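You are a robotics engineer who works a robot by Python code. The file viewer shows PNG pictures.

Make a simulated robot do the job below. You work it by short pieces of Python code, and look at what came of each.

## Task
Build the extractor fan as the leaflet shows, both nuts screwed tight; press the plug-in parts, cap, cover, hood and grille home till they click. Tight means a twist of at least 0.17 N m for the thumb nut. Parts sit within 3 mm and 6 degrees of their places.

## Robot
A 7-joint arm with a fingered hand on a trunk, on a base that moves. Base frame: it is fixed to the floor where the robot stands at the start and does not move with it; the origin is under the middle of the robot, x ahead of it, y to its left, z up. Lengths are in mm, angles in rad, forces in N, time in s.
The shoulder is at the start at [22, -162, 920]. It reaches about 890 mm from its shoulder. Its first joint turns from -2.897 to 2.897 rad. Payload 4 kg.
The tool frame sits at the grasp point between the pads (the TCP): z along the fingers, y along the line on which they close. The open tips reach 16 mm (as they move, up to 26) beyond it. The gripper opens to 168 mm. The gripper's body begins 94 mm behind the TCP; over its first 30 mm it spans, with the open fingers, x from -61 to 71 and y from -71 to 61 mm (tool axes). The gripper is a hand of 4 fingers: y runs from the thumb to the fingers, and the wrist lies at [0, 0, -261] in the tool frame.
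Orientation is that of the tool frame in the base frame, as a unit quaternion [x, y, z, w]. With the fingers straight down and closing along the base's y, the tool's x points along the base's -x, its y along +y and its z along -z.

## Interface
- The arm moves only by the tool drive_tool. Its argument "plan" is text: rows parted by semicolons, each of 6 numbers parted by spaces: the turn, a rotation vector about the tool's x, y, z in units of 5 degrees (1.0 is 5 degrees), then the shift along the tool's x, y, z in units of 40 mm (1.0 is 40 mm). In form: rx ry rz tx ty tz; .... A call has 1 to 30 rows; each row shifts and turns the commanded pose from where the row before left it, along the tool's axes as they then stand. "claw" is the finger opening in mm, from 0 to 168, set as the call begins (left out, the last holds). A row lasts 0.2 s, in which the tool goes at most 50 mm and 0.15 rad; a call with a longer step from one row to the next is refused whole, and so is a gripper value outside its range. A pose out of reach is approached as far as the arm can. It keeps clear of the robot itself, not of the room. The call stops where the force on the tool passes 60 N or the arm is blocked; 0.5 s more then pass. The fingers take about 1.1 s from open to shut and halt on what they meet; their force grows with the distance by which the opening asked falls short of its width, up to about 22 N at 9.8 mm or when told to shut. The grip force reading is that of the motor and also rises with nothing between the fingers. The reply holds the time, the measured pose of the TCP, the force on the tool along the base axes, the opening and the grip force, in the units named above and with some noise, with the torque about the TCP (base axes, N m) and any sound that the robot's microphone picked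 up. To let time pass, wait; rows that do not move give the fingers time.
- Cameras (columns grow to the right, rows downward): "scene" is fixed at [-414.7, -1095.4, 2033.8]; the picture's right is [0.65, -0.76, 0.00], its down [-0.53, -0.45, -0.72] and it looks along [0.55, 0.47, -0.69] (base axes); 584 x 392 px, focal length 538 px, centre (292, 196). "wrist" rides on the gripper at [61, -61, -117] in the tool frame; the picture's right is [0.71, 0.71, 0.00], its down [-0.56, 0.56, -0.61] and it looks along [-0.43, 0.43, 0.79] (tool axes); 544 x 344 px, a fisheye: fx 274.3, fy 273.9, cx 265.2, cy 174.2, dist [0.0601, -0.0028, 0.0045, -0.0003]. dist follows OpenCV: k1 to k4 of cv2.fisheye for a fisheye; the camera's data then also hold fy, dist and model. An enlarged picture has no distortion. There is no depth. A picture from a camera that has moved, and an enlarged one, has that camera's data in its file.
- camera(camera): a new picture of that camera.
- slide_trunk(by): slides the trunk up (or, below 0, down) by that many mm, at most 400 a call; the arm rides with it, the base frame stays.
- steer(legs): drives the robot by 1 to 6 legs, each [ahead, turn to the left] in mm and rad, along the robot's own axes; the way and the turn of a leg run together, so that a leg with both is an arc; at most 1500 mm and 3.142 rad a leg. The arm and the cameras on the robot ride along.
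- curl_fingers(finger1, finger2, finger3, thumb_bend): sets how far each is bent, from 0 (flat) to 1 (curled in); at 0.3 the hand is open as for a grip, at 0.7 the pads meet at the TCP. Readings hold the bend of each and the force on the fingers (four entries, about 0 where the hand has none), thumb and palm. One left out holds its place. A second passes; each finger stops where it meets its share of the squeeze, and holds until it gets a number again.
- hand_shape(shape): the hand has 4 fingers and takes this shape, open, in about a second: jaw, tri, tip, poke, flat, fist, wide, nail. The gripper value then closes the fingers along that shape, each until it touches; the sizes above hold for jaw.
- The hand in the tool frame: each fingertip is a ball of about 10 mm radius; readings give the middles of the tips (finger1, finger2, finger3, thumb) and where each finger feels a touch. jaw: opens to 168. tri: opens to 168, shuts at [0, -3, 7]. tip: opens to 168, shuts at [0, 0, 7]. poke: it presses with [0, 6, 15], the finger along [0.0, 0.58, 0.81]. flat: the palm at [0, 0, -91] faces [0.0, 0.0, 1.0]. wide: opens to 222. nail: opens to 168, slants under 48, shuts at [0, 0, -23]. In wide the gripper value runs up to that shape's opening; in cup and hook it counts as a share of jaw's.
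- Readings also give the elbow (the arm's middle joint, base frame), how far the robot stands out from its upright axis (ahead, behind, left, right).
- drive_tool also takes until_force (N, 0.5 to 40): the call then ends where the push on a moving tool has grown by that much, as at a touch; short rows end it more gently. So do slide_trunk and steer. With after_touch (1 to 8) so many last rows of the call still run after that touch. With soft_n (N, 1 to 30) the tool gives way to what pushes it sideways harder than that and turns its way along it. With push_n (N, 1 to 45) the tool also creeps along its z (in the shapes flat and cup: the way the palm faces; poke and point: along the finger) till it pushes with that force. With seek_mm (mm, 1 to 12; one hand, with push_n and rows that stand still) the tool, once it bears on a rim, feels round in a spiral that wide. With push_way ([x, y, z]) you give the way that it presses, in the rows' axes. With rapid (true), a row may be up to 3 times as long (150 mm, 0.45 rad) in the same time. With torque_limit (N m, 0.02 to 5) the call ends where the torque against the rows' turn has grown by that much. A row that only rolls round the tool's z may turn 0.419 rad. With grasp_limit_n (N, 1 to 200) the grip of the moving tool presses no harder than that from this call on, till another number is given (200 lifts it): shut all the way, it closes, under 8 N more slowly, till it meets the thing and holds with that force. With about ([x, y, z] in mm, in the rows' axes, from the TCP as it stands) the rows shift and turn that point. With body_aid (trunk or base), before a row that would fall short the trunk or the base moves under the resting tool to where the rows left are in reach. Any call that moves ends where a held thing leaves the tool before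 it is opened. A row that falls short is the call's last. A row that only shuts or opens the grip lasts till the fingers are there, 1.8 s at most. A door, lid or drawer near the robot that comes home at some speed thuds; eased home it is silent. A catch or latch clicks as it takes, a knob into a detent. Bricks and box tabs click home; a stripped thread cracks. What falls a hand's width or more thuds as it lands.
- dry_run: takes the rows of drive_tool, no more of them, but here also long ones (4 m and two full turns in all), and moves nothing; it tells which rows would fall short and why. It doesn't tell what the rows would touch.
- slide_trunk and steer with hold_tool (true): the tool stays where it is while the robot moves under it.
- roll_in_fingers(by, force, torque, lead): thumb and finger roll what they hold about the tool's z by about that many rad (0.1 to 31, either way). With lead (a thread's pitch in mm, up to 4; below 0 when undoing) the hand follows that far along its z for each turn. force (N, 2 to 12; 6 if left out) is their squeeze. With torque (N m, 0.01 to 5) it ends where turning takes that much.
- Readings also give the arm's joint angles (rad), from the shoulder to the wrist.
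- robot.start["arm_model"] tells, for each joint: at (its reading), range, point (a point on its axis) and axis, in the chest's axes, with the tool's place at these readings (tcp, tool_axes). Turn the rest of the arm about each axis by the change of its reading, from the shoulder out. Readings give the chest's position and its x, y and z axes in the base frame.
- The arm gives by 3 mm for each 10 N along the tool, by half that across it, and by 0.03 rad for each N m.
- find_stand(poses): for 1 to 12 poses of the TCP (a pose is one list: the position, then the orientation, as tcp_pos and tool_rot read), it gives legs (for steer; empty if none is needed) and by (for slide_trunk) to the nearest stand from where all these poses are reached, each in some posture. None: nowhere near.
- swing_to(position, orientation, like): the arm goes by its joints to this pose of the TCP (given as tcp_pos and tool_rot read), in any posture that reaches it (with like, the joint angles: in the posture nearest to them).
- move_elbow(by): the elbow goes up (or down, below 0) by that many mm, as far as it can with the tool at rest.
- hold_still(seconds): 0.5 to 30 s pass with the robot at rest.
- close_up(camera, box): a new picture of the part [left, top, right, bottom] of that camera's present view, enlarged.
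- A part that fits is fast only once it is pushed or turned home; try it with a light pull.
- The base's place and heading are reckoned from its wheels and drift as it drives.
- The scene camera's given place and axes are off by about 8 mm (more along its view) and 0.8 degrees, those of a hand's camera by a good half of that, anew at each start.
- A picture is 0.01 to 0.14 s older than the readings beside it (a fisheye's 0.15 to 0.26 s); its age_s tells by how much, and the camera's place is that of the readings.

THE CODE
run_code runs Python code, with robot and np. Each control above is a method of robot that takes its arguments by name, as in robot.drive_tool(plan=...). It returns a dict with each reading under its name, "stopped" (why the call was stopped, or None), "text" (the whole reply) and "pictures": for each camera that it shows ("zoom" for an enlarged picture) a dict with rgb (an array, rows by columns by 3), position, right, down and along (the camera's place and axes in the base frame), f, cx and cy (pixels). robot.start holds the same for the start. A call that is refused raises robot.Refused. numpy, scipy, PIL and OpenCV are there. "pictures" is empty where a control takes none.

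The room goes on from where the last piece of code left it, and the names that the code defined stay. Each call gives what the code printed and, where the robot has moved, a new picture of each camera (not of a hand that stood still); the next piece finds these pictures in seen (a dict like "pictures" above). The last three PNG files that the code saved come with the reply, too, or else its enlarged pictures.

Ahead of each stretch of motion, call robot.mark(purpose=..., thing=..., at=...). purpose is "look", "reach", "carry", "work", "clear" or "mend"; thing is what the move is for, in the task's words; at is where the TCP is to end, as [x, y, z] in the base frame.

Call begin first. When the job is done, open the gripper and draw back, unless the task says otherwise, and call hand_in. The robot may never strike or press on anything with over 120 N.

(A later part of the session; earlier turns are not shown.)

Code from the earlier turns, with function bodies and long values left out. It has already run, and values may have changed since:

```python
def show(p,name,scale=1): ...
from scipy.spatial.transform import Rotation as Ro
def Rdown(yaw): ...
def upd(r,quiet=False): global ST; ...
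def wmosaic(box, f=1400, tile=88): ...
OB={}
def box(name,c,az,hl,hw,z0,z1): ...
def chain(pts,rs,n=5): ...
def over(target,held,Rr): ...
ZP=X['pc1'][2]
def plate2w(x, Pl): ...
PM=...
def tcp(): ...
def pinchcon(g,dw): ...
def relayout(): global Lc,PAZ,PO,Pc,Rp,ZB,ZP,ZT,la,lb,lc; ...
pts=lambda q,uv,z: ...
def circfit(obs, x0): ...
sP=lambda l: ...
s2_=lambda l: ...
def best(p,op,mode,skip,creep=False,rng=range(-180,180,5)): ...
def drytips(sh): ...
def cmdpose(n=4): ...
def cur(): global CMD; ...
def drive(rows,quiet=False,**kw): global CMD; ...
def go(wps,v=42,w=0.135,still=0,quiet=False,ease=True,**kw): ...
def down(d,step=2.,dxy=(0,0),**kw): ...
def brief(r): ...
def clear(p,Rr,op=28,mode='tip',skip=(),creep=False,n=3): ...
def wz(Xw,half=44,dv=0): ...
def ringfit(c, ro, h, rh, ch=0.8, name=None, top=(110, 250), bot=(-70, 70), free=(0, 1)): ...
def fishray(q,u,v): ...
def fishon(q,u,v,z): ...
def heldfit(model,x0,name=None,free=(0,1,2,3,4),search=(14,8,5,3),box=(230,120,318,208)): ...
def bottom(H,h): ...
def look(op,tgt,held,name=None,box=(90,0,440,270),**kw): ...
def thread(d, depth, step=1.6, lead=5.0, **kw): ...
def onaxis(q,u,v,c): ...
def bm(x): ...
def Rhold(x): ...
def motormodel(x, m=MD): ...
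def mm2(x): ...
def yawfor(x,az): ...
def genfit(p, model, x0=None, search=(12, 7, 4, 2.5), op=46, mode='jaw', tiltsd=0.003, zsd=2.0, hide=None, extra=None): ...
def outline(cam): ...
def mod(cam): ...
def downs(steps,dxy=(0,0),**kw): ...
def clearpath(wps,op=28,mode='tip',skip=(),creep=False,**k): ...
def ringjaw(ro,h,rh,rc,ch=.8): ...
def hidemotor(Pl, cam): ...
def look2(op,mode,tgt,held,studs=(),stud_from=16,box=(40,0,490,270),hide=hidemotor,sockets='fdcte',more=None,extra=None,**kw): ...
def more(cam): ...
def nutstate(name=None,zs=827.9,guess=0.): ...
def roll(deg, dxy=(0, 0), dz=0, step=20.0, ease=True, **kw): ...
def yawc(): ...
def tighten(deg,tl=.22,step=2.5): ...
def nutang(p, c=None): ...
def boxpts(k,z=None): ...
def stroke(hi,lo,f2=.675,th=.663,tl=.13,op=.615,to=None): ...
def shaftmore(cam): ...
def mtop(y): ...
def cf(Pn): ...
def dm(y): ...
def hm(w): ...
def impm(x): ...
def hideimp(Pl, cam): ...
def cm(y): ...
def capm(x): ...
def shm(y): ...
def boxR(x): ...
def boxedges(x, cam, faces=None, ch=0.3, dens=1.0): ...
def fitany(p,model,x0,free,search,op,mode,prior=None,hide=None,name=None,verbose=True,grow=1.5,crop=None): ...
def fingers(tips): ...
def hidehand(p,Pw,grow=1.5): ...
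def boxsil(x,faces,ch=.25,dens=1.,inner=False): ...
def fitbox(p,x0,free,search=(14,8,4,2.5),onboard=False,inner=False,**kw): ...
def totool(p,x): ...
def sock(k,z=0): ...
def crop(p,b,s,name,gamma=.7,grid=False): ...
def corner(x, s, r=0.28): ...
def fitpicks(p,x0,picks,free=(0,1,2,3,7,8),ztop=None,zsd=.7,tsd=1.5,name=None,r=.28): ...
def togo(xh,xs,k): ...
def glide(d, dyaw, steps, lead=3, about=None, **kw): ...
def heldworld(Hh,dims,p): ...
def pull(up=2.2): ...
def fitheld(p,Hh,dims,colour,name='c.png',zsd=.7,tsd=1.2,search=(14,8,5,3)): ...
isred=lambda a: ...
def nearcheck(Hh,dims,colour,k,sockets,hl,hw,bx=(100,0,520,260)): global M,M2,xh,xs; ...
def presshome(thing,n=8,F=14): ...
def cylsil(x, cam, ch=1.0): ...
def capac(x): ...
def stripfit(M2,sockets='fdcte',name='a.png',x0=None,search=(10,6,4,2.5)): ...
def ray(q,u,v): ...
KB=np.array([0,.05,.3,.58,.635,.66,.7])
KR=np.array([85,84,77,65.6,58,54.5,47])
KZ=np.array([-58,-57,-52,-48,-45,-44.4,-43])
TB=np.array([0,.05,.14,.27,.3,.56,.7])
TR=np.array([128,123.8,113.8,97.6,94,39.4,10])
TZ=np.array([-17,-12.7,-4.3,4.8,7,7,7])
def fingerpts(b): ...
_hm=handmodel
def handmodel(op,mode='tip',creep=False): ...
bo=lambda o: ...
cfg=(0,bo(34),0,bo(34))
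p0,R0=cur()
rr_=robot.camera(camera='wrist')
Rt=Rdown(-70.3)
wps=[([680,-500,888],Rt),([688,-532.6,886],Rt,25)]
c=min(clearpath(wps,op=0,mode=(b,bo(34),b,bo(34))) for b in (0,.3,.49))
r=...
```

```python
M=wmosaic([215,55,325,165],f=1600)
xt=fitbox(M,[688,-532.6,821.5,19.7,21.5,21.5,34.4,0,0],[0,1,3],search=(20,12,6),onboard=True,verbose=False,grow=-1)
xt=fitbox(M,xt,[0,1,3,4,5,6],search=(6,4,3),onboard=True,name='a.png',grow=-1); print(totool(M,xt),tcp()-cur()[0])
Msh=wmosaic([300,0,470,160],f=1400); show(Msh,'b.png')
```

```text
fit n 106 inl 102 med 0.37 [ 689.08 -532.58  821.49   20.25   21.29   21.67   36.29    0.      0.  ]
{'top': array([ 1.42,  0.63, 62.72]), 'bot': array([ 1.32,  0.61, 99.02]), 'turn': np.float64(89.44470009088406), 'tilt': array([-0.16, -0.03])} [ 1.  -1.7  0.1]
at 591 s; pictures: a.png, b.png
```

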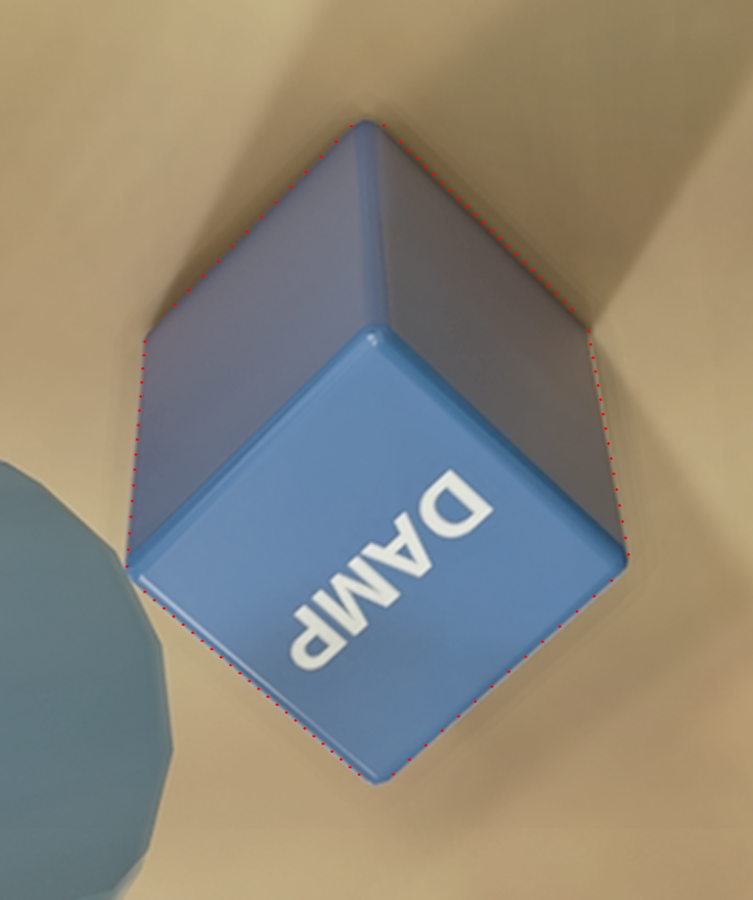

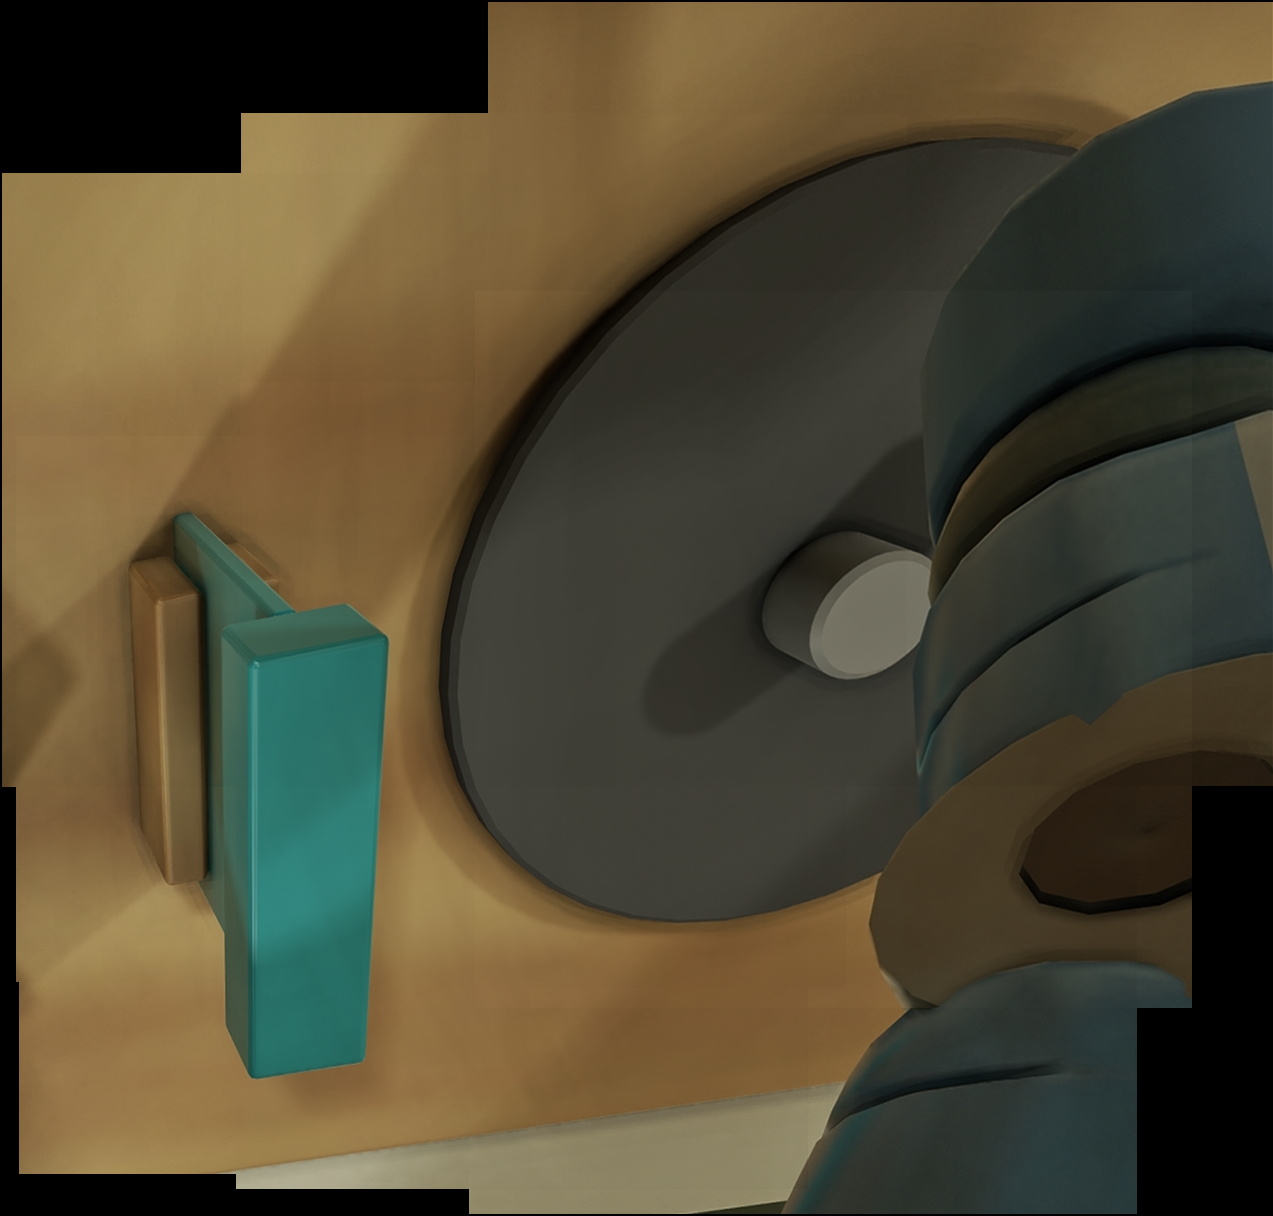

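```python
r=glide([0.5,0.9],0.5,[4,5,5,5,5,5,5,5,5,5,5,4.5,3,1.8,0.8],until_force=4); print(r['bend'],r['fingertips'])
DD=[21.5,21.5,35.4]
Mpre=wmosaic([215,90,325,215],f=1400)
xt2=fitbox(Mpre,np.r_[xt[:4],DD,0,0],[0,1,3],search=(16,10,5,3),onboard=True,grow=0,verbose=False); xt2=fitbox(Mpre,xt2,[0,1,3,4,5,6],search=(5,3),onboard=True,grow=0,name='c.png'); Hp=totool(Mpre,xt2); print(Hp)
```

```text
t 594.5 tcp [688.6, -532.8, 821.5] yaw -69.7 tilt [-0.09  0.07] F [-0.1, 0.1, 0.0] T [0.02, 0.02, 0.01] op 116.1 ff [0.1, 0.0, 0.0, 0.1, 0.0]  {}
[0.0, 0.62, 0.1, 0.62] [[125.9, 0.0, -14.9], [-0.5, 26.7, 5.6], [-118.9, 0.2, -10.8], [0.0, -27.4, 7.3]]
fit n 95 inl 86 med 0.18 [ 687.29 -533.45  822.49   20.29   21.35   21.32   36.06    0.      0.  ]
{'top': array([-0.15, -1.46, -1.65]), 'bot': array([-0.21, -1.42, 34.41]), 'turn': np.float64(89.97800372585229), 'tilt': array([-0.09,  0.07])}
at 594 s; pictures: scene, wrist, c.png
```

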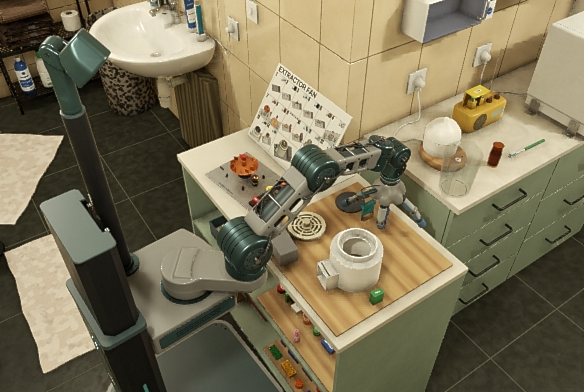

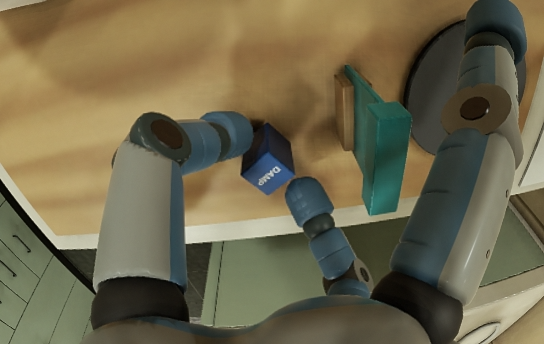

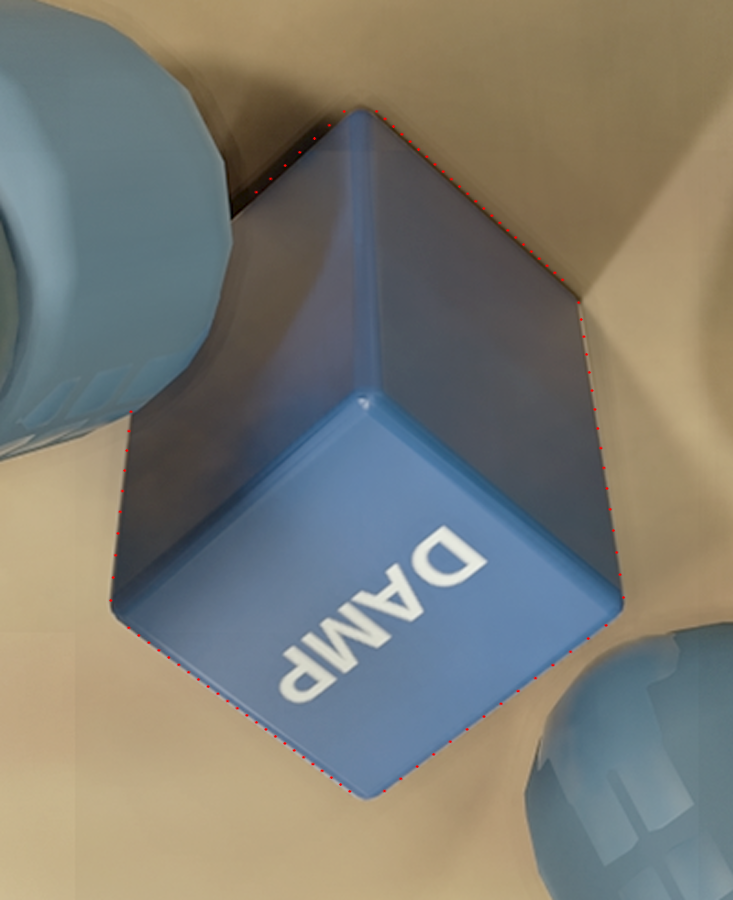

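```python
r=upd(robot.curl_fingers(finger2=0.685,thumb_bend=0.685,finger3=0)); print(r['bend'],r['fingertips'])
isblue=lambda a:(a[...,2]>1.12*a[...,1])&(a[...,2]>1.15*a[...,0])
M=wmosaic([205,90,335,215],f=1400); un=crop(M,(120,60,600,620),1.8,'a.png')
```

```text
t 595.8 tcp [689.9, -531.1, 824.1] yaw -69.7 tilt [-0.03  0.16] F [0.3, 0.4, 2.4] T [0.0, -0.04, -0.01] op 113.1 ff [0.0, 4.2, 0.0, 0.1, 4.3]  {'mean force': [0.22, 0.05, 0.67], 'touch': [None, [1.2, 18.5, 8.6], None, [0.2, -4.0, 6.6]]}
[0.0, 0.61, 0.09, 0.68] [[125.9, 0.0, -14.9], [-0.5, 26.1, 10.0], [-120.3, -0.3, -10.6], [0.5, -10.9, 4.5]]
at 596 s; pictures: scene, wrist, a.png
```

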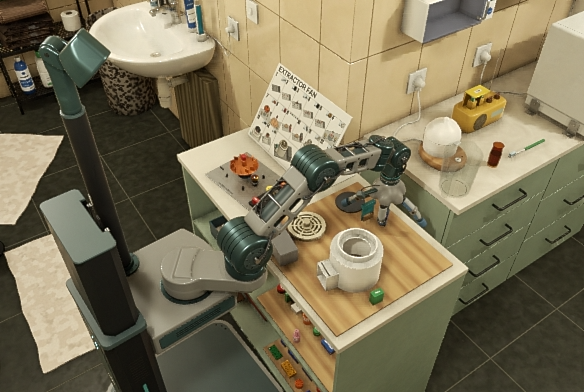

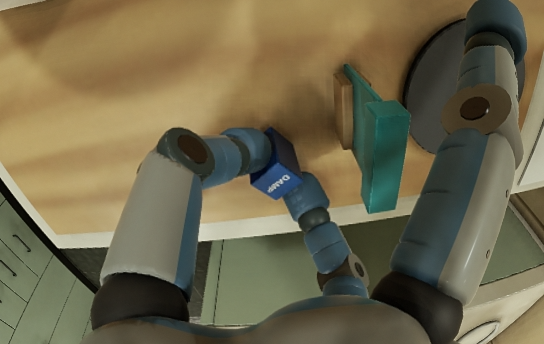

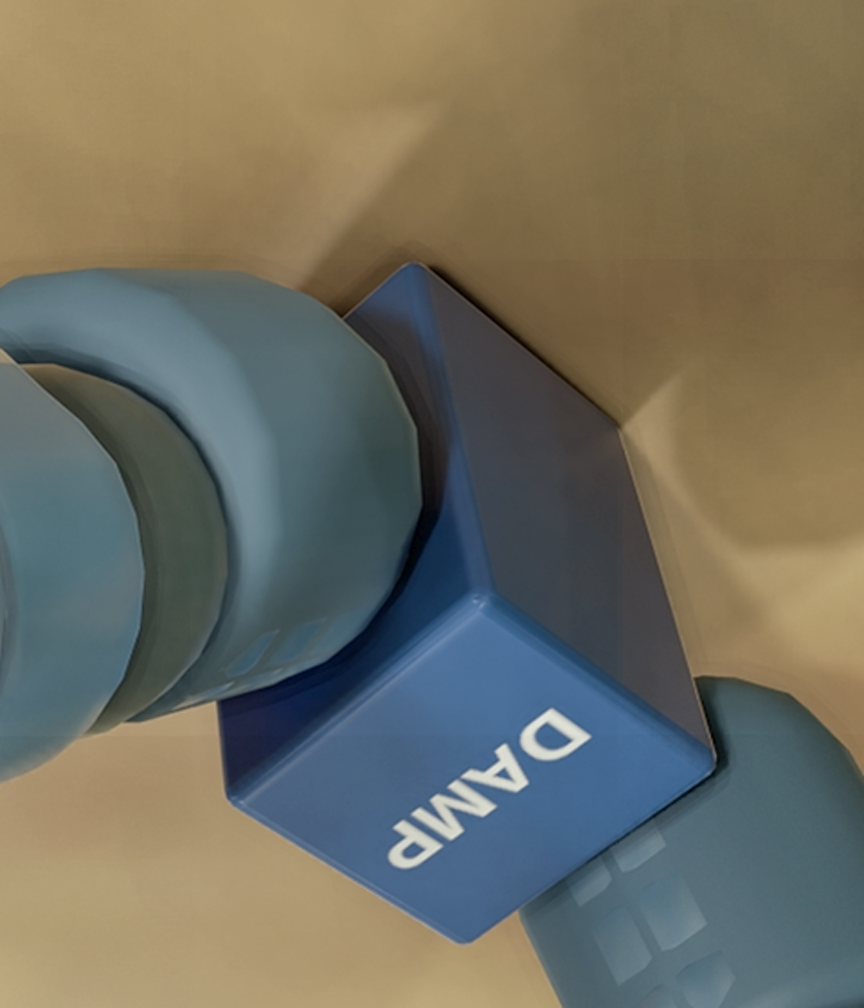

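```python
robot.mark(purpose='mend',thing='damp sensor (plug-in part)',at=[688.6,-532.8,821.5])
r=upd(robot.curl_fingers(thumb_bend=0.62)); print(r['bend'],r['fingertips'])
Mpre=wmosaic([215,90,325,215],f=1400)
xt2=fitbox(Mpre,np.r_[xt2[:4],21.4,21.4,35.6,0,0],[0,1,3],search=(24,14,8,4,3),onboard=True,grow=0,name='c.png'); Hp=totool(Mpre,xt2); print(Hp)
```

```text
t 597.1 tcp [688.4, -532.0, 821.6] yaw -69.7 tilt [-0.09  0.07] F [0.3, -0.1, -0.3] T [-0.02, -0.02, -0.02] op 115.5 ff [0.0, 0.0, 0.0, 0.0, 0.1]  {'mean force': [0.03, -0.01, 0.38]}
[0.0, 0.65, 0.09, 0.62] [[125.9, 0.0, -14.9], [1.2, 18.8, 7.9], [-118.6, 0.4, -9.7], [0.4, -24.8, 5.7]]
fit n 91 inl 81 med 0.58 [ 687.16 -532.51  823.15   19.11   21.4    21.4    35.6     0.      0.  ]
{'top': array([-0.05, -1.35, -1.09]), 'bot': array([-0.11, -1.31, 34.51]), 'turn': np.float64(91.1615857001119), 'tilt': array([-0.09,  0.07])}
at 597 s; pictures: scene, wrist, c.png
```

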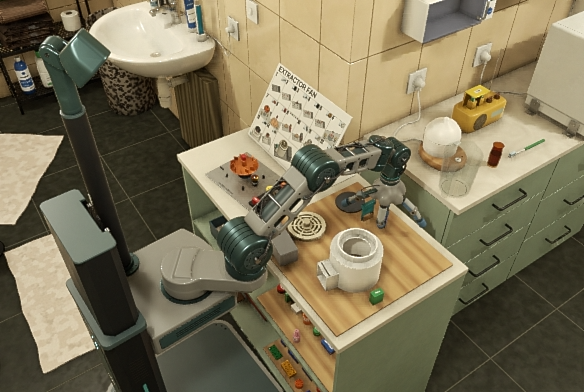

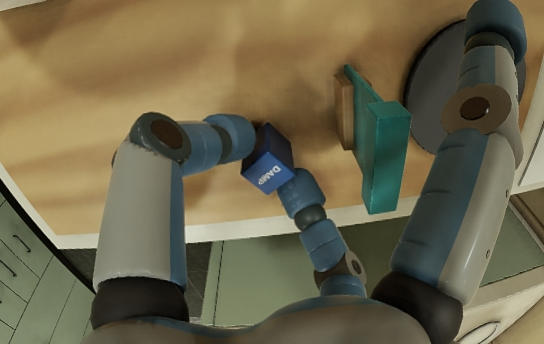

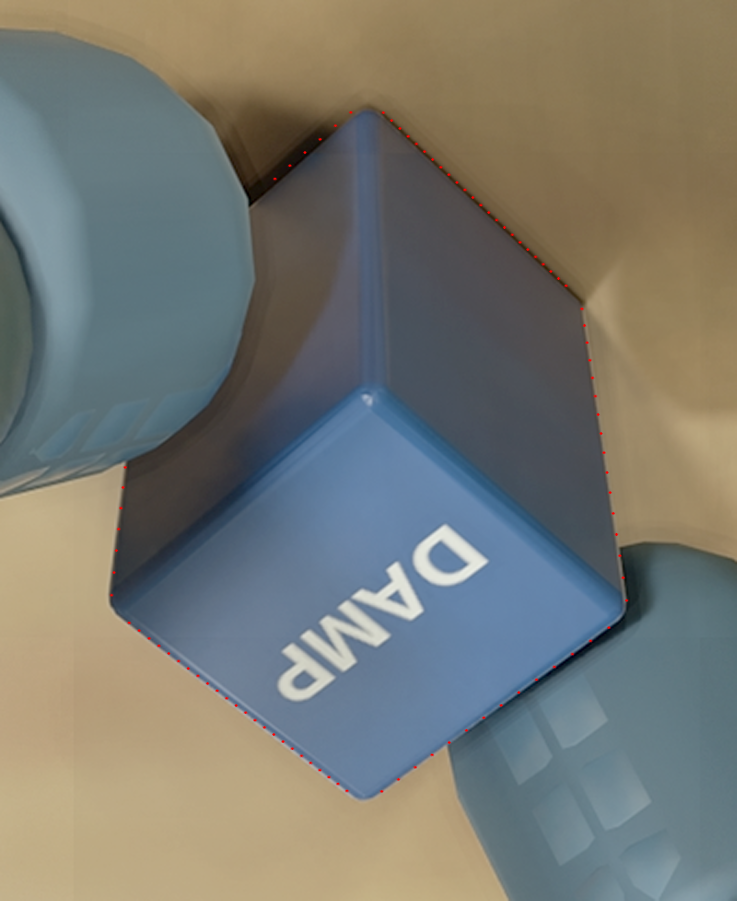

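```python
r=upd(robot.curl_fingers(thumb_bend=0.637)); print(r['bend'],r['fingertips'])
t_=np.array(r['fingertips'])
if abs((t_[1,1]+t_[3,1])/2+1.3)<1.3:
    r=upd(robot.curl_fingers(finger2=0.695,thumb_bend=0.685)); print(r['bend'],r['fingertips'])
M=wmosaic([205,90,335,215],f=1400); un=crop(M,(120,60,600,620),1.8,'a.png')
```

```text
t 598.4 tcp [688.4, -532.0, 821.6] yaw -69.7 tilt [-0.09  0.07] F [-0.8, -0.5, 0.0] T [0.01, 0.0, 0.02] op 115.4 ff [0.1, 0.1, 0.0, 0.0, 0.0]  {'mean force': [0.25, -0.15, 0.1]}
[0.0, 0.65, 0.09, 0.63] [[125.9, 0.0, -14.9], [1.2, 18.8, 7.9], [-120.1, 0.0, -11.5], [0.0, -23.6, 7.5]]
t 599.4 tcp [688.0, -532.1, 823.6] yaw -69.7 tilt [-0.09  0.07] F [0.3, 0.4, 3.0] T [-0.02, -0.02, 0.01] op 114.5 ff [0.0, 8.4, 0.1, 0.0, 9.2]  {'mean force': [-0.46, -0.22, 1.32], 'touch': [None, [0.1, 12.9, 9.1], None, [0.2, -9.3, 8.2]]}
[0.0, 0.64, 0.1, 0.68] [[125.9, 0.0, -14.9], [0.4, 19.5, 9.5], [-118.3, -0.7, -8.7], [0.0, -15.3, 9.0]]
at 599 s; pictures: scene, wrist, a.png
```

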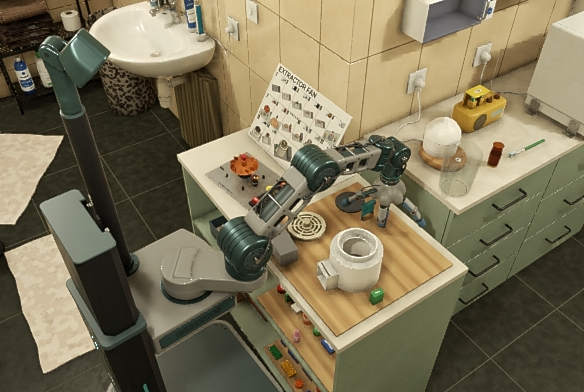

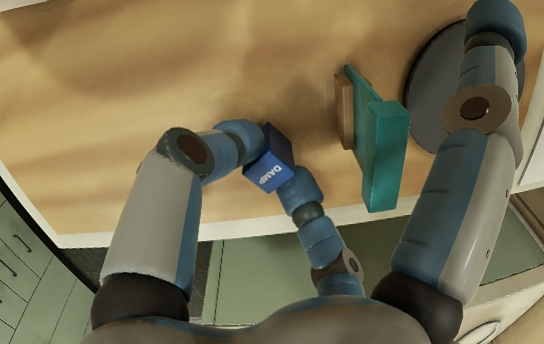

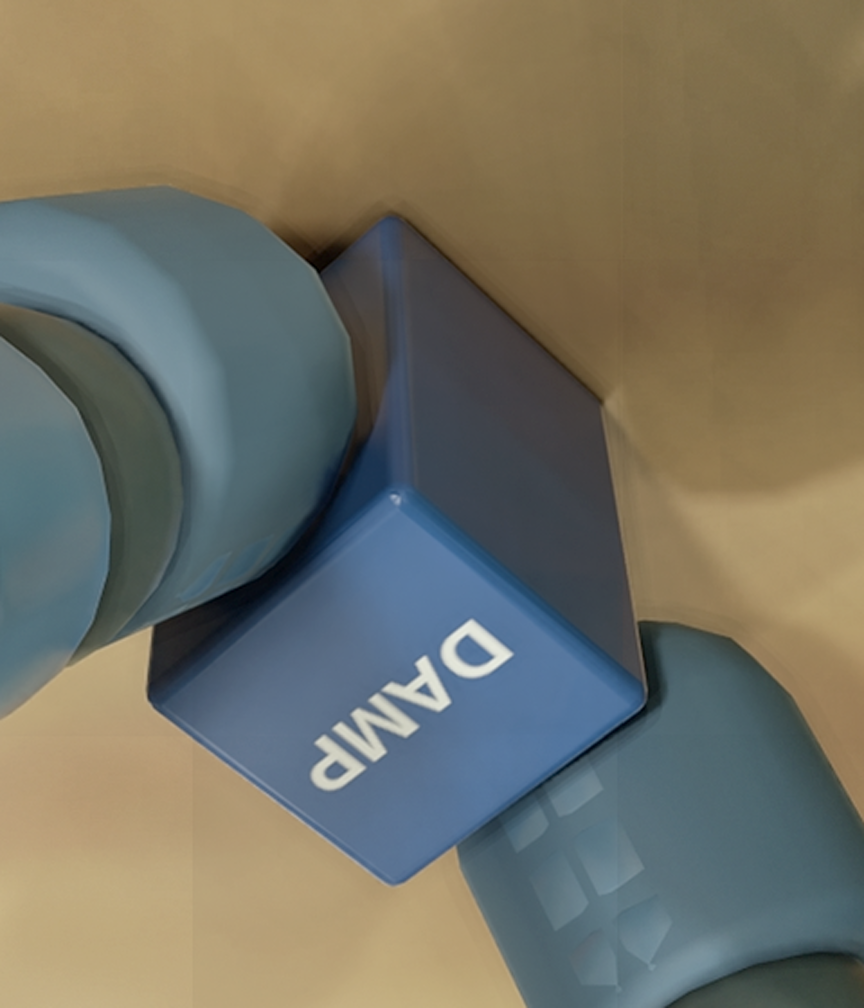

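```python
isblue=lambda a:(a[...,2]>1.15*a[...,1])&(a[...,2]>1.05*a[...,0])
DD=[21.4,21.4,35.5]
H0=dict(top=np.array([0,2.5,0.8]),bot=np.array([0,-1.0,36.2]),turn=90.5)
xh=heldworld(H0,DD,M)
xh=fitbox(M,xh,[0,1,2,3,7,8],search=(12,8,5,3),grow=0,name='c.png',prior=lambda x:[(x[2]-823.3)/.5]); Hh=totool(M,xh); print(Hh)
```

```text
fit n 83 inl 72 med 0.21 [ 687.86 -532.59  822.9    19.85   21.4    21.4    35.5     0.56    0.38]
{'top': array([-0.42, -0.3 ,  0.7 ]), 'bot': array([-0.07, -0.36, 36.2 ]), 'turn': np.float64(90.417254046572), 'tilt': array([ 0.57, -0.09])}
at 599 s; pictures: c.png
```

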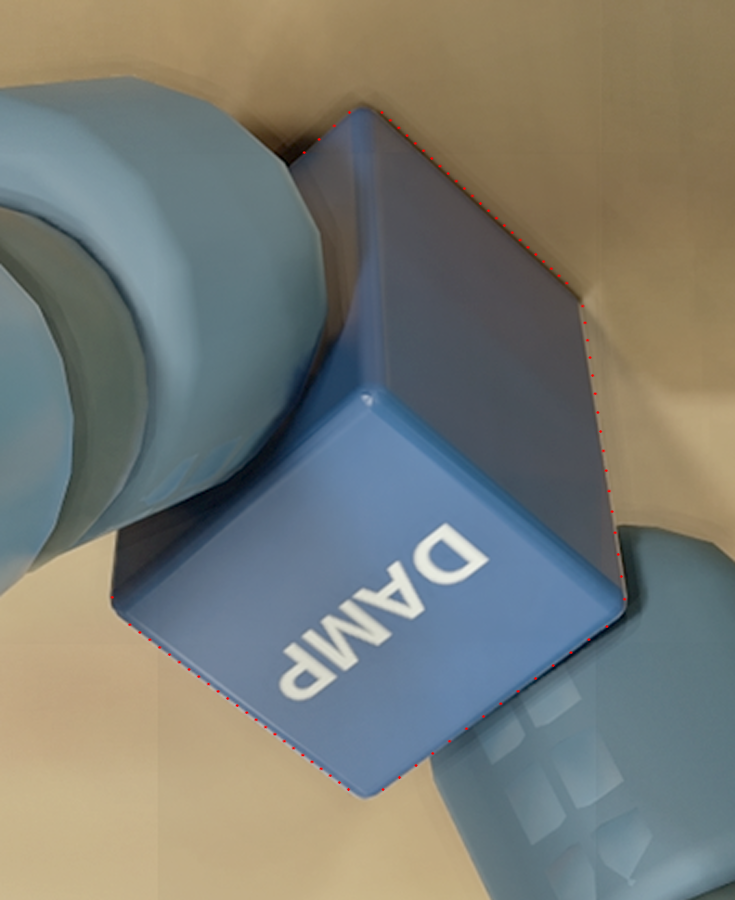

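```python
OB.pop('damp',None); cfg=(0,.65,.1,.67)
p0,R0=cur(); Rt=Rdown(-69.7+82.8-19.85)
tg=over(sock('d',11.5+15)+[1.2,-0.3,0],Hh['bot'],Rt)
wps=[(p0+[0,0,35],R0,16),([680,-535,905],R0,30),([610,-440,915],Rdown(-55)),([530,-270,900],Rt),(tg+[0,-6,38],Rt,28),(tg+[0,0,22],Rt,18),(tg,Rt,12)]
c=clearpath(wps,op=0,mode=cfg); print(tg)
robot.mark(purpose='carry',thing='damp sensor (plug-in part)',at=list((tg-[0,0,26.5]).round(1)))
if c>4:
    r=go(wps,still=2); print(r['fingertips'],r['bend'])
    M=wmosaic([205,90,335,215],f=1400); xh,Hh=fitheld(M,Hh,DD,isblue,tsd=3); box('held',xh[:2],xh[3],11,11,xh[2]-36,xh[2])
    M2=wmosaic([60,0,520,260],f=800); xs=stripfit(M2,sockets='dt'); d,da=togo(xh,xs,'d')
```

```text
[(13.3, 'in_c', array([ 520., -170.,  848.])), (13.7, 'shutter', array([ 688., -532.,  825.])), (20.2, 'in_f', array([ 520., -170.,  848.]))]
[ 519.96 -169.66  848.36]
t 604.1 tcp [520.2, -169.3, 847.3] yaw -6.9 tilt [0.01 0.23] F [0.2, 0.7, 0.0] T [-0.04, 0.02, 0.01] op 113.9 ff [0.0, 8.1, 0.1, 0.0, 8.2]  {'mean force': [-0.06, 0.24, -0.32], 'touch': [None, [-0.1, 14.8, 10.6], None, [0.3, -7.4, 8.1]]}
[[125.9, 0.0, -14.9], [0.1, 22.5, 11.4], [-118.3, -0.7, -8.7], [1.0, -13.5, 7.1]] [0.0, 0.63, 0.1, 0.69]
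held n 103 inl 95 med 0.21 {'top': array([-0.63,  5.6 ,  0.67]), 'bot': array([-0.63,  0.55, 35.81]), 'turn': np.float64(89.72), 'tilt': array([-0.01, -8.15])}
strip: n 146 inl 107 med 0.32 shift [ 1.03 -1.22 -0.75] turn [-0.01 -0.02  0.27]
to go [ -0.86  -1.67 -15.2 ] turn -0.73 | reading-cmd [ 0.24  0.36 -1.06]
at 604 s; pictures: scene, wrist, c.png, a.png
```

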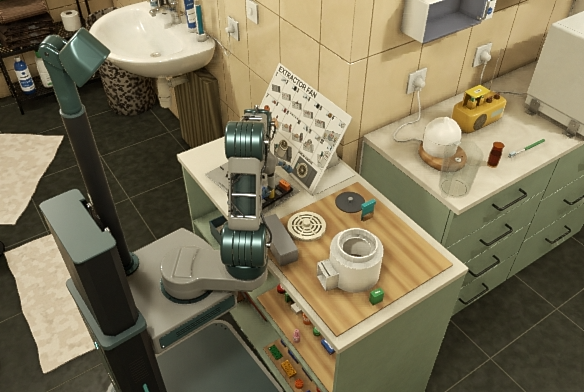

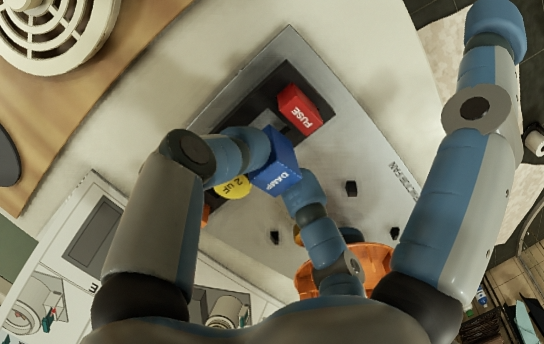

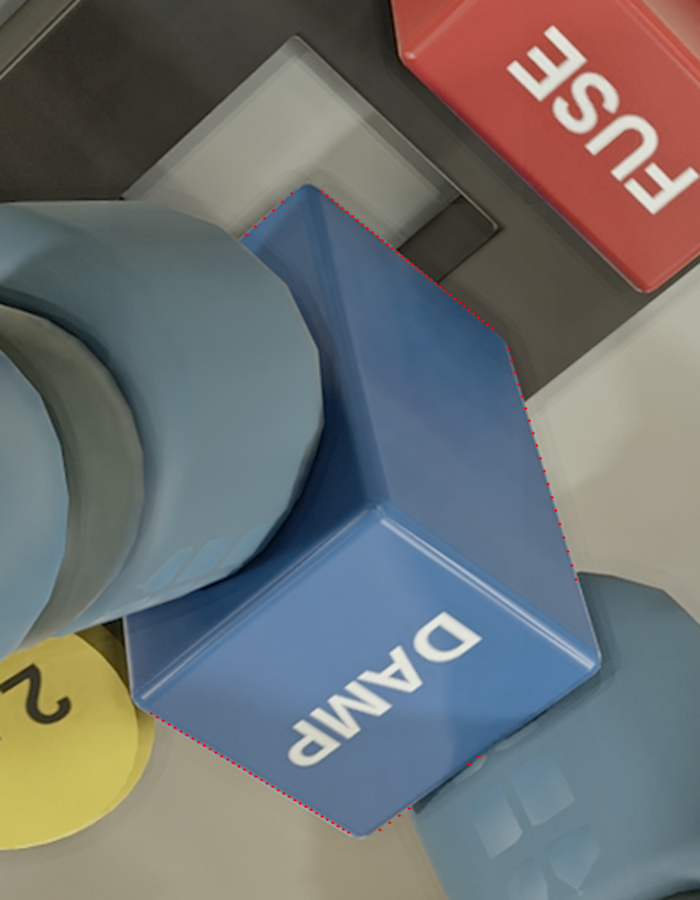

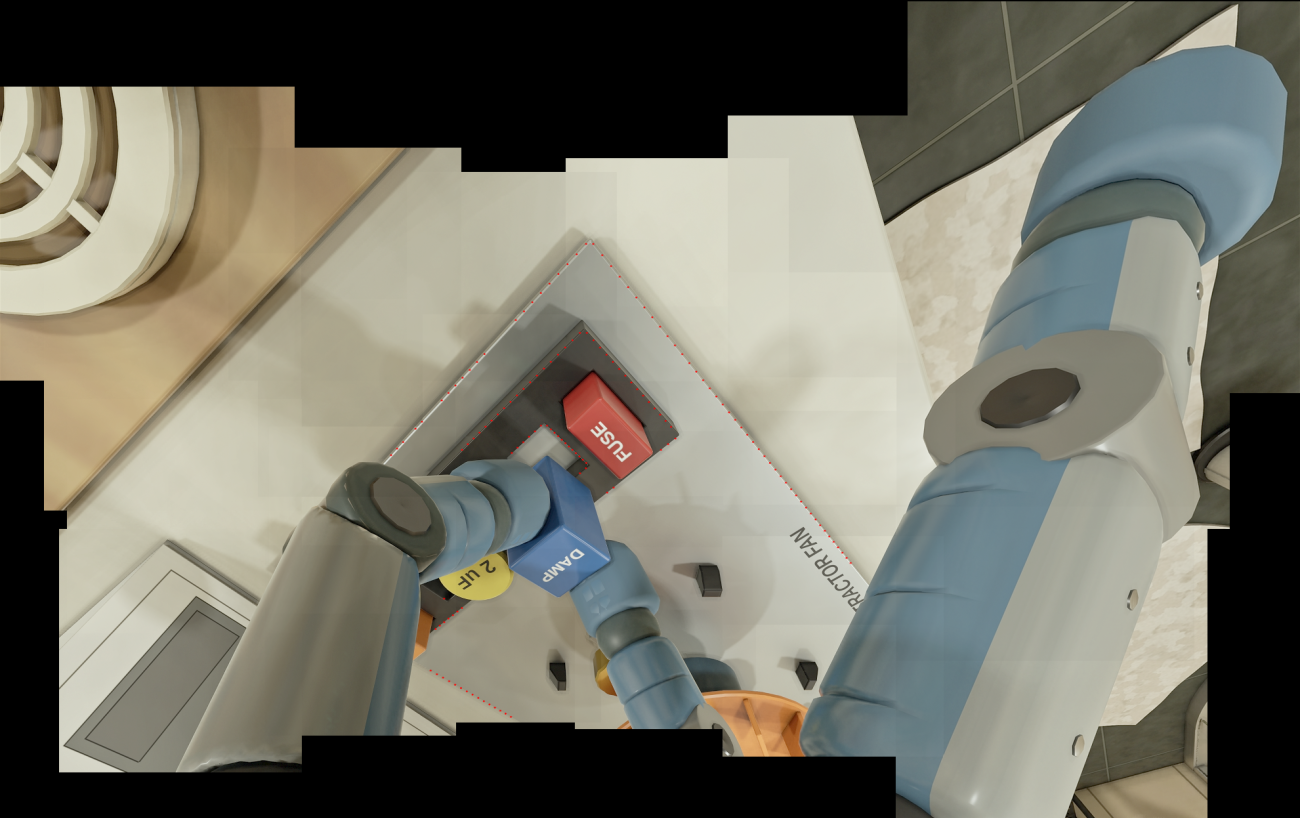

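```python
def alignpose(xh,target_bottom,az):
    # commanded pose that stands the held box upright with its foot at the target
    Rn=Ro.from_euler('z',az,degrees=True)*boxR(xh).inv(); b=np.array(xh[:3])+boxR(xh).apply([0,0,-xh[6]]); p0,R0=cur()
    return p0+(np.array(target_bottom)+Rn.apply(tcp()-b)-tcp()),Rn*R0
T_=plate2w(xs,np.array([[-140,PM['dv'],PM['h']]]))[0]
pn,Rn=alignpose(xh,T_+[0,0,3.5],xh[3]+da); print(pn,cur()[0])
wps=[(pn+[0,0,7],Rn,5),(pn,Rn,4)]
cfg=(0,.63,.1,.68); c=clearpath(wps,op=0,mode=cfg,skip=('held',),w=.06)
if c>3:
    r=go(wps,w=.06,still=2); print(r['fingertips'])
    d,da,Hh=nearcheck(Hh,DD,isblue,'d','dt',11,11,bx=(60,0,520,260))
```

```text
[ 518.43 -176.22  836.22] [ 519.96 -169.66  848.36]
[(12.2, 'in_f', array([ 518., -176.,  836.])), (12.5, 'in_c', array([ 520., -170.,  848.])), (18.4, 'strip', array([ 518., -176.,  836.]))]
t 605.8 tcp [519.1, -176.3, 837.3] yaw -7.5 tilt [0.96 7.72] F [-0.2, -0.1, 0.6] T [-0.02, 0.02, -0.02] op 113.9 ff [0.0, 8.3, 0.0, 0.1, 8.2]  {'mean force': [0.08, 0.16, -0.6], 'touch': [None, [0.4, 14.9, 10.0], None, [-0.1, -7.0, 8.1]]}
[[125.9, 0.0, -14.9], [0.1, 22.5, 11.4], [-118.3, -0.7, -8.7], [1.0, -13.5, 7.1]]
held n 110 inl 101 med 0.26 {'top': array([-0.58,  5.3 ,  0.5 ]), 'bot': array([-0.59,  0.46, 35.67]), 'turn': np.float64(89.39), 'tilt': array([-0.03, -7.81])}
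strip: n 138 inl 102 med 0.24 shift [ 1.86 -0.22 -0.1 ] turn [ 0.   -0.04  0.34]
to go [ 0.48  1.77 -5.09] turn -0.40 | reading-cmd [ 0.67 -0.08  1.08]
at 606 s; pictures: scene, wrist, c.png
```

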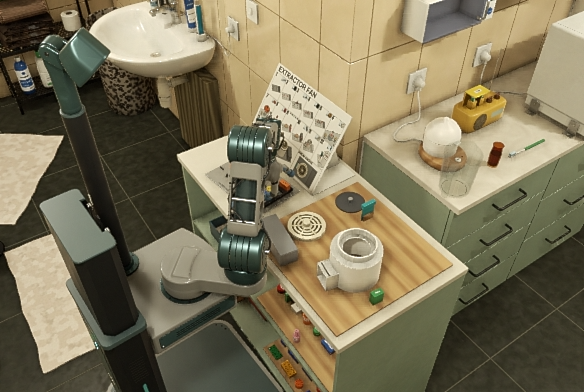

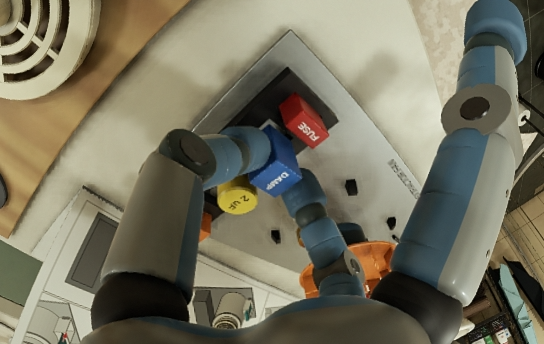

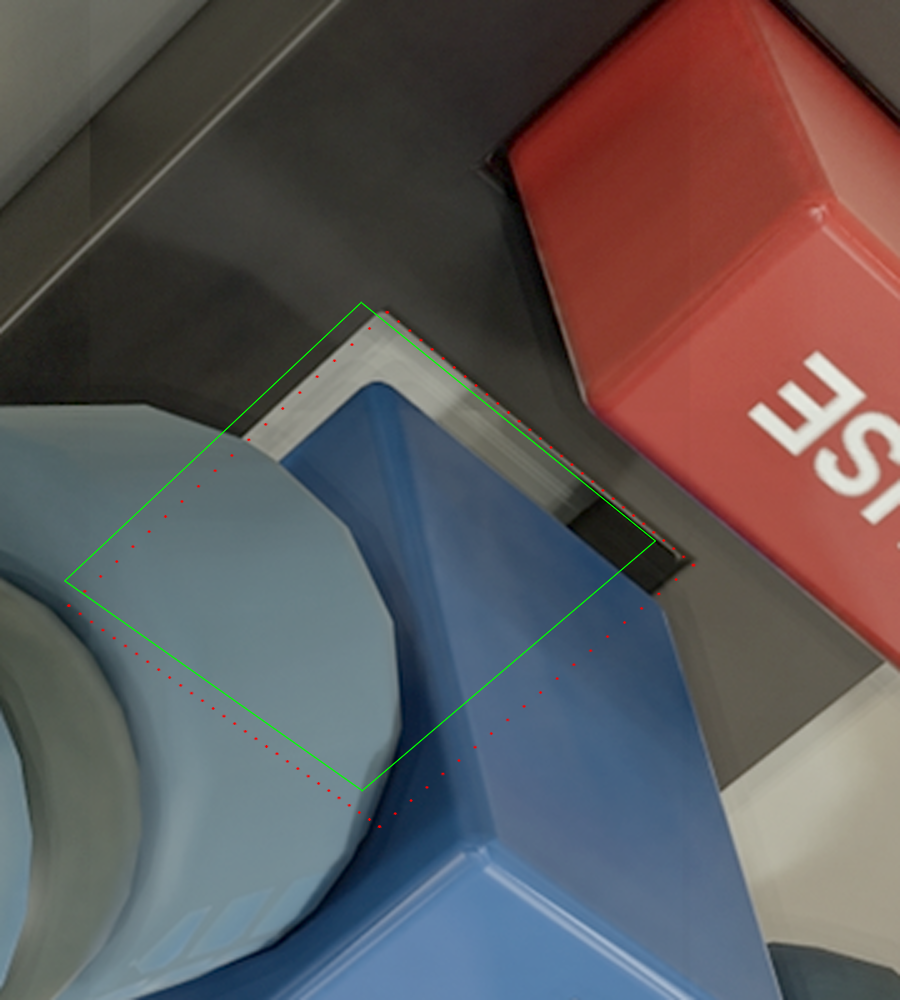

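```python
r=glide([0.3,1.3],-0.3,[1,1,1,0,0],lead=2,until_force=3)
d,da,Hh=nearcheck(Hh,DD,isblue,'d','dt',11,11,bx=(60,0,520,260))
if np.abs(d[:2]).max()<0.8:
    z0=tcp()[2]; r=glide(d[:2]*.4,0,[1.2,1.5,1.5,1.5,1.5,1.5,1.5],lead=1,until_force=4); print(z0-tcp()[2],r['fingertips'])
    M=wmosaic([205,90,335,215],f=1400); un=crop(M,(120,60,600,620),1.5,'a.png')
```

```text
t 607.0 tcp [519.0, -175.7, 833.6] yaw -7.9 tilt [1.11 7.72] F [0.2, 0.3, 0.2] T [-0.03, 0.0, 0.03] op 113.9 ff [0.0, 8.2, 0.0, 0.0, 8.2]  {'mean force': [-0.25, -0.05, -0.26], 'touch': [None, [-0.6, 14.3, 10.1], None, [0.4, -7.3, 7.3]]}
held n 107 inl 95 med 0.40 {'top': array([-0.5 ,  5.18,  0.38]), 'bot': array([-0.55,  0.49, 35.57]), 'turn': np.float64(89.22), 'tilt': array([-0.08, -7.56])}
strip: n 118 inl 93 med 0.19 shift [ 0.7  -0.77 -0.14] turn [ 0.01 -0.05  0.38]
to go [-0.62  0.62 -1.52] turn -0.05 | reading-cmd [ 0.27 -0.78  0.38]
t 608.8 tcp [519.2, -174.4, 823.5] yaw -7.8 tilt [1.1  7.72] F [0.3, 0.2, -0.9] T [0.0, -0.02, 0.02] op 113.9 ff [0.0, 8.1, 0.0, 0.1, 8.4]  {'touch': [None, [0.0, 14.8, 10.0], None, [0.0, -7.8, 7.1]]}
10.100000000000023 [[125.9, 0.0, -14.9], [0.1, 22.5, 11.4], [-118.3, -0.7, -8.7], [1.0, -13.5, 7.1]]
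at 609 s; pictures: scene, wrist, c.png, a.png
```

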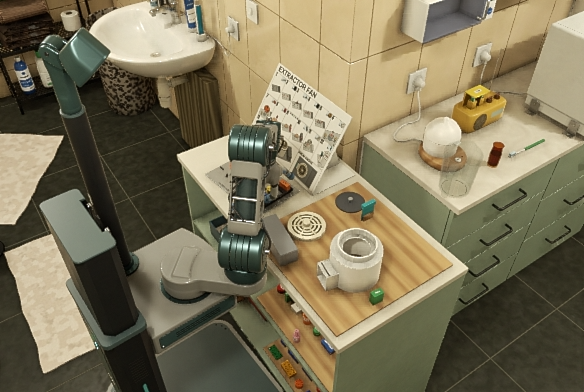

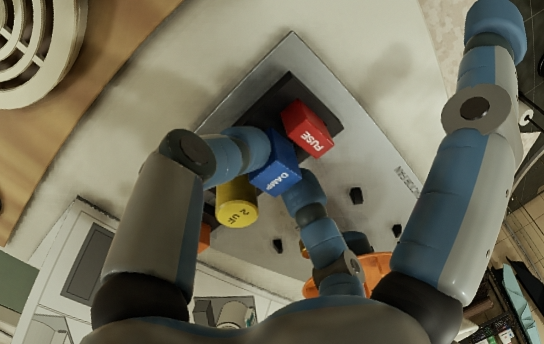

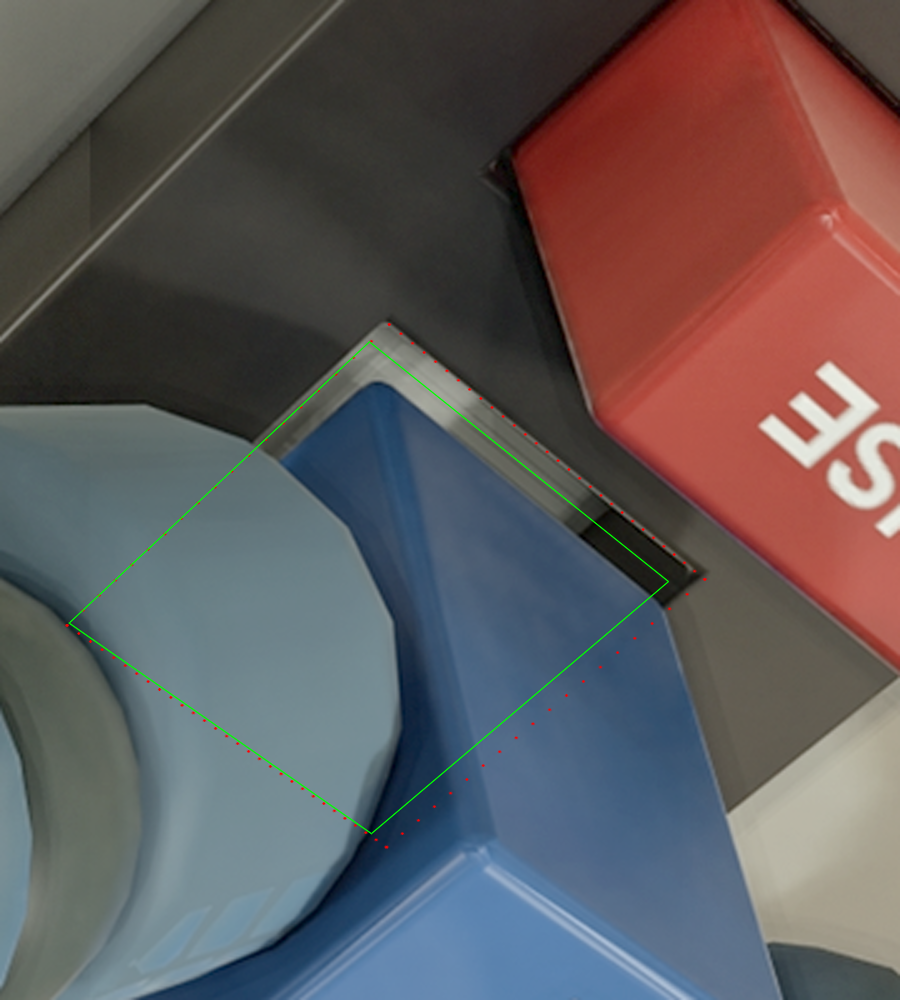

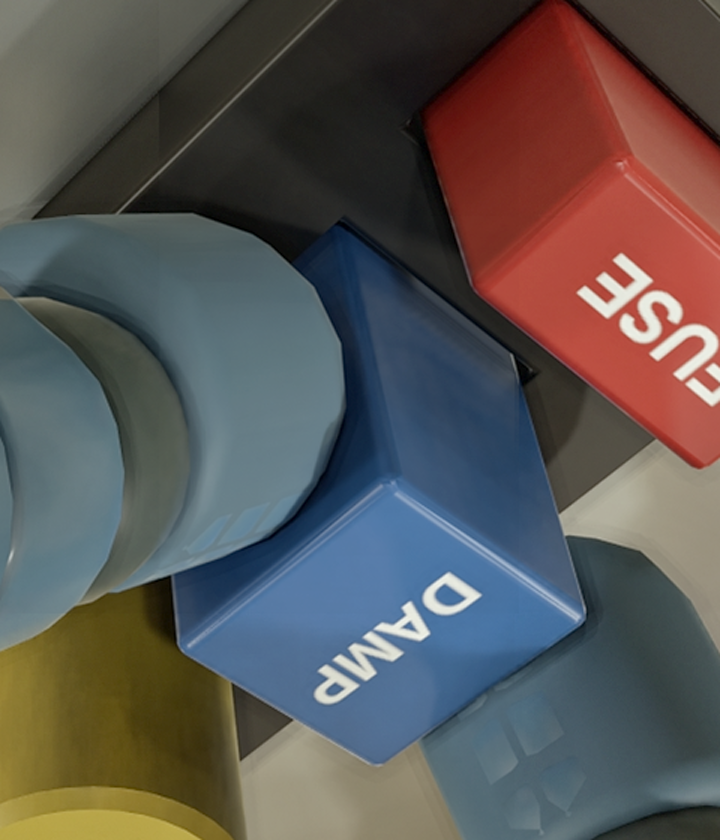

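```python
r=presshome('damp sensor (plug-in part)',9,12); print(r['fingertips'])
M=wmosaic([205,90,335,215],f=1400); un=crop(M,(120,60,600,620),1.5,'a.png')
```

```text
t 611.2 tcp [518.7, -174.1, 819.5] yaw -7.9 tilt [1.34 7.7 ] F [-1.0, -1.9, 6.1] T [-0.09, 0.04, 0.01] op 114.4 ff [0.1, 7.0, 0.1, 0.0, 11.5] STOP: stopped in row 9: the force on the tool changed by as much as was asked; the commanded pose now lies on the ro {'touch': [None, [-0.3, 14.8, 10.3], None, [-0.3, -10.6, 12.3]], 'heard': 'snap'}
[[125.9, 0.0, -14.9], [0.1, 20.5, 10.2], [-119.9, 0.1, -10.0], [-0.5, -14.5, 9.0]]
at 611 s; pictures: scene, wrist, a.png
```

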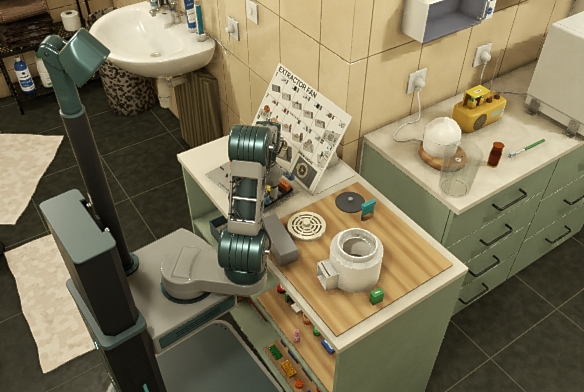

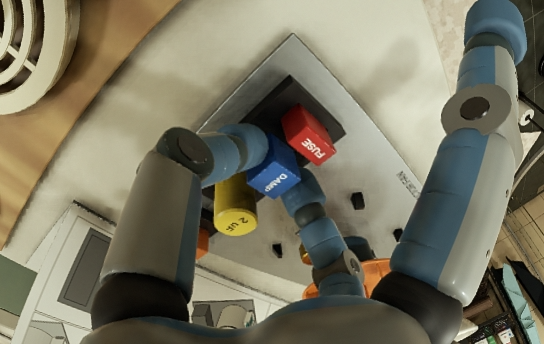

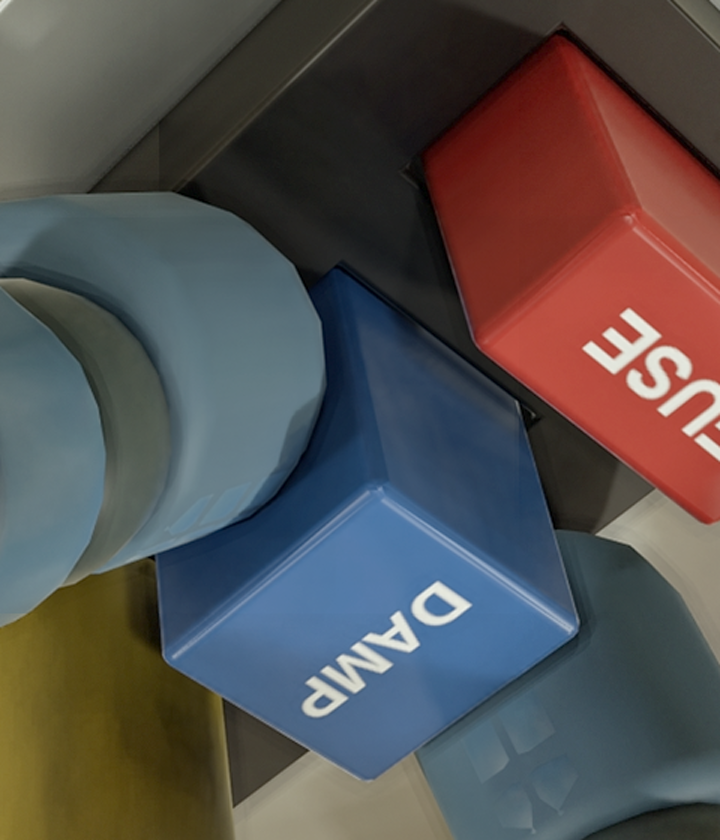

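```python
f_,h_=pull(5.0); print(f_,h_)
OB.pop('held',None); box('in_d',sock('d'),82.8,11,11,ZP,ZP+36)
if f_<-1.5:
    robot.mark(purpose='clear',thing='damp sensor (plug-in part)',at=list((tcp()+[0,0,40]).round(1)))
    r=upd(robot.curl_fingers(finger2=0.585,thumb_bend=0.585)); print(r['bend'],r['fingertips'])
print(OB['timer'],OB['hood'],OB['hoodtop'])
```

```text
t 612.5 tcp [518.7, -172.9, 822.9] yaw -7.9 tilt [1.36 8.04] F [0.1, 1.5, -0.6] T [0.05, -0.04, 0.02] op 114.5 ff [0.0, 6.1, 0.0, 0.1, 4.1]  {'mean force': [0.58, 0.64, -1.37], 'touch': [None, [-0.2, 10.8, 9.1], None, [-0.3, -10.6, 7.8]], 'heard': 'pop'}
-1.37 pop
('b', array([ 429.71, -681.84]), np.float64(-21.146833198161534), np.float64(16.851099940654223), np.float64(9.29339664085873), np.float64(787.0885793964486), np.float64(827.0885793964485)) ('c', array([ 472.8, -574.3]), 74.5, np.float64(787.0885793964486), 896) ('c', array([ 472.8, -574.3]), 56, np.float64(787.0885793964486), 918)
at 613 s; pictures: scene, wrist
```

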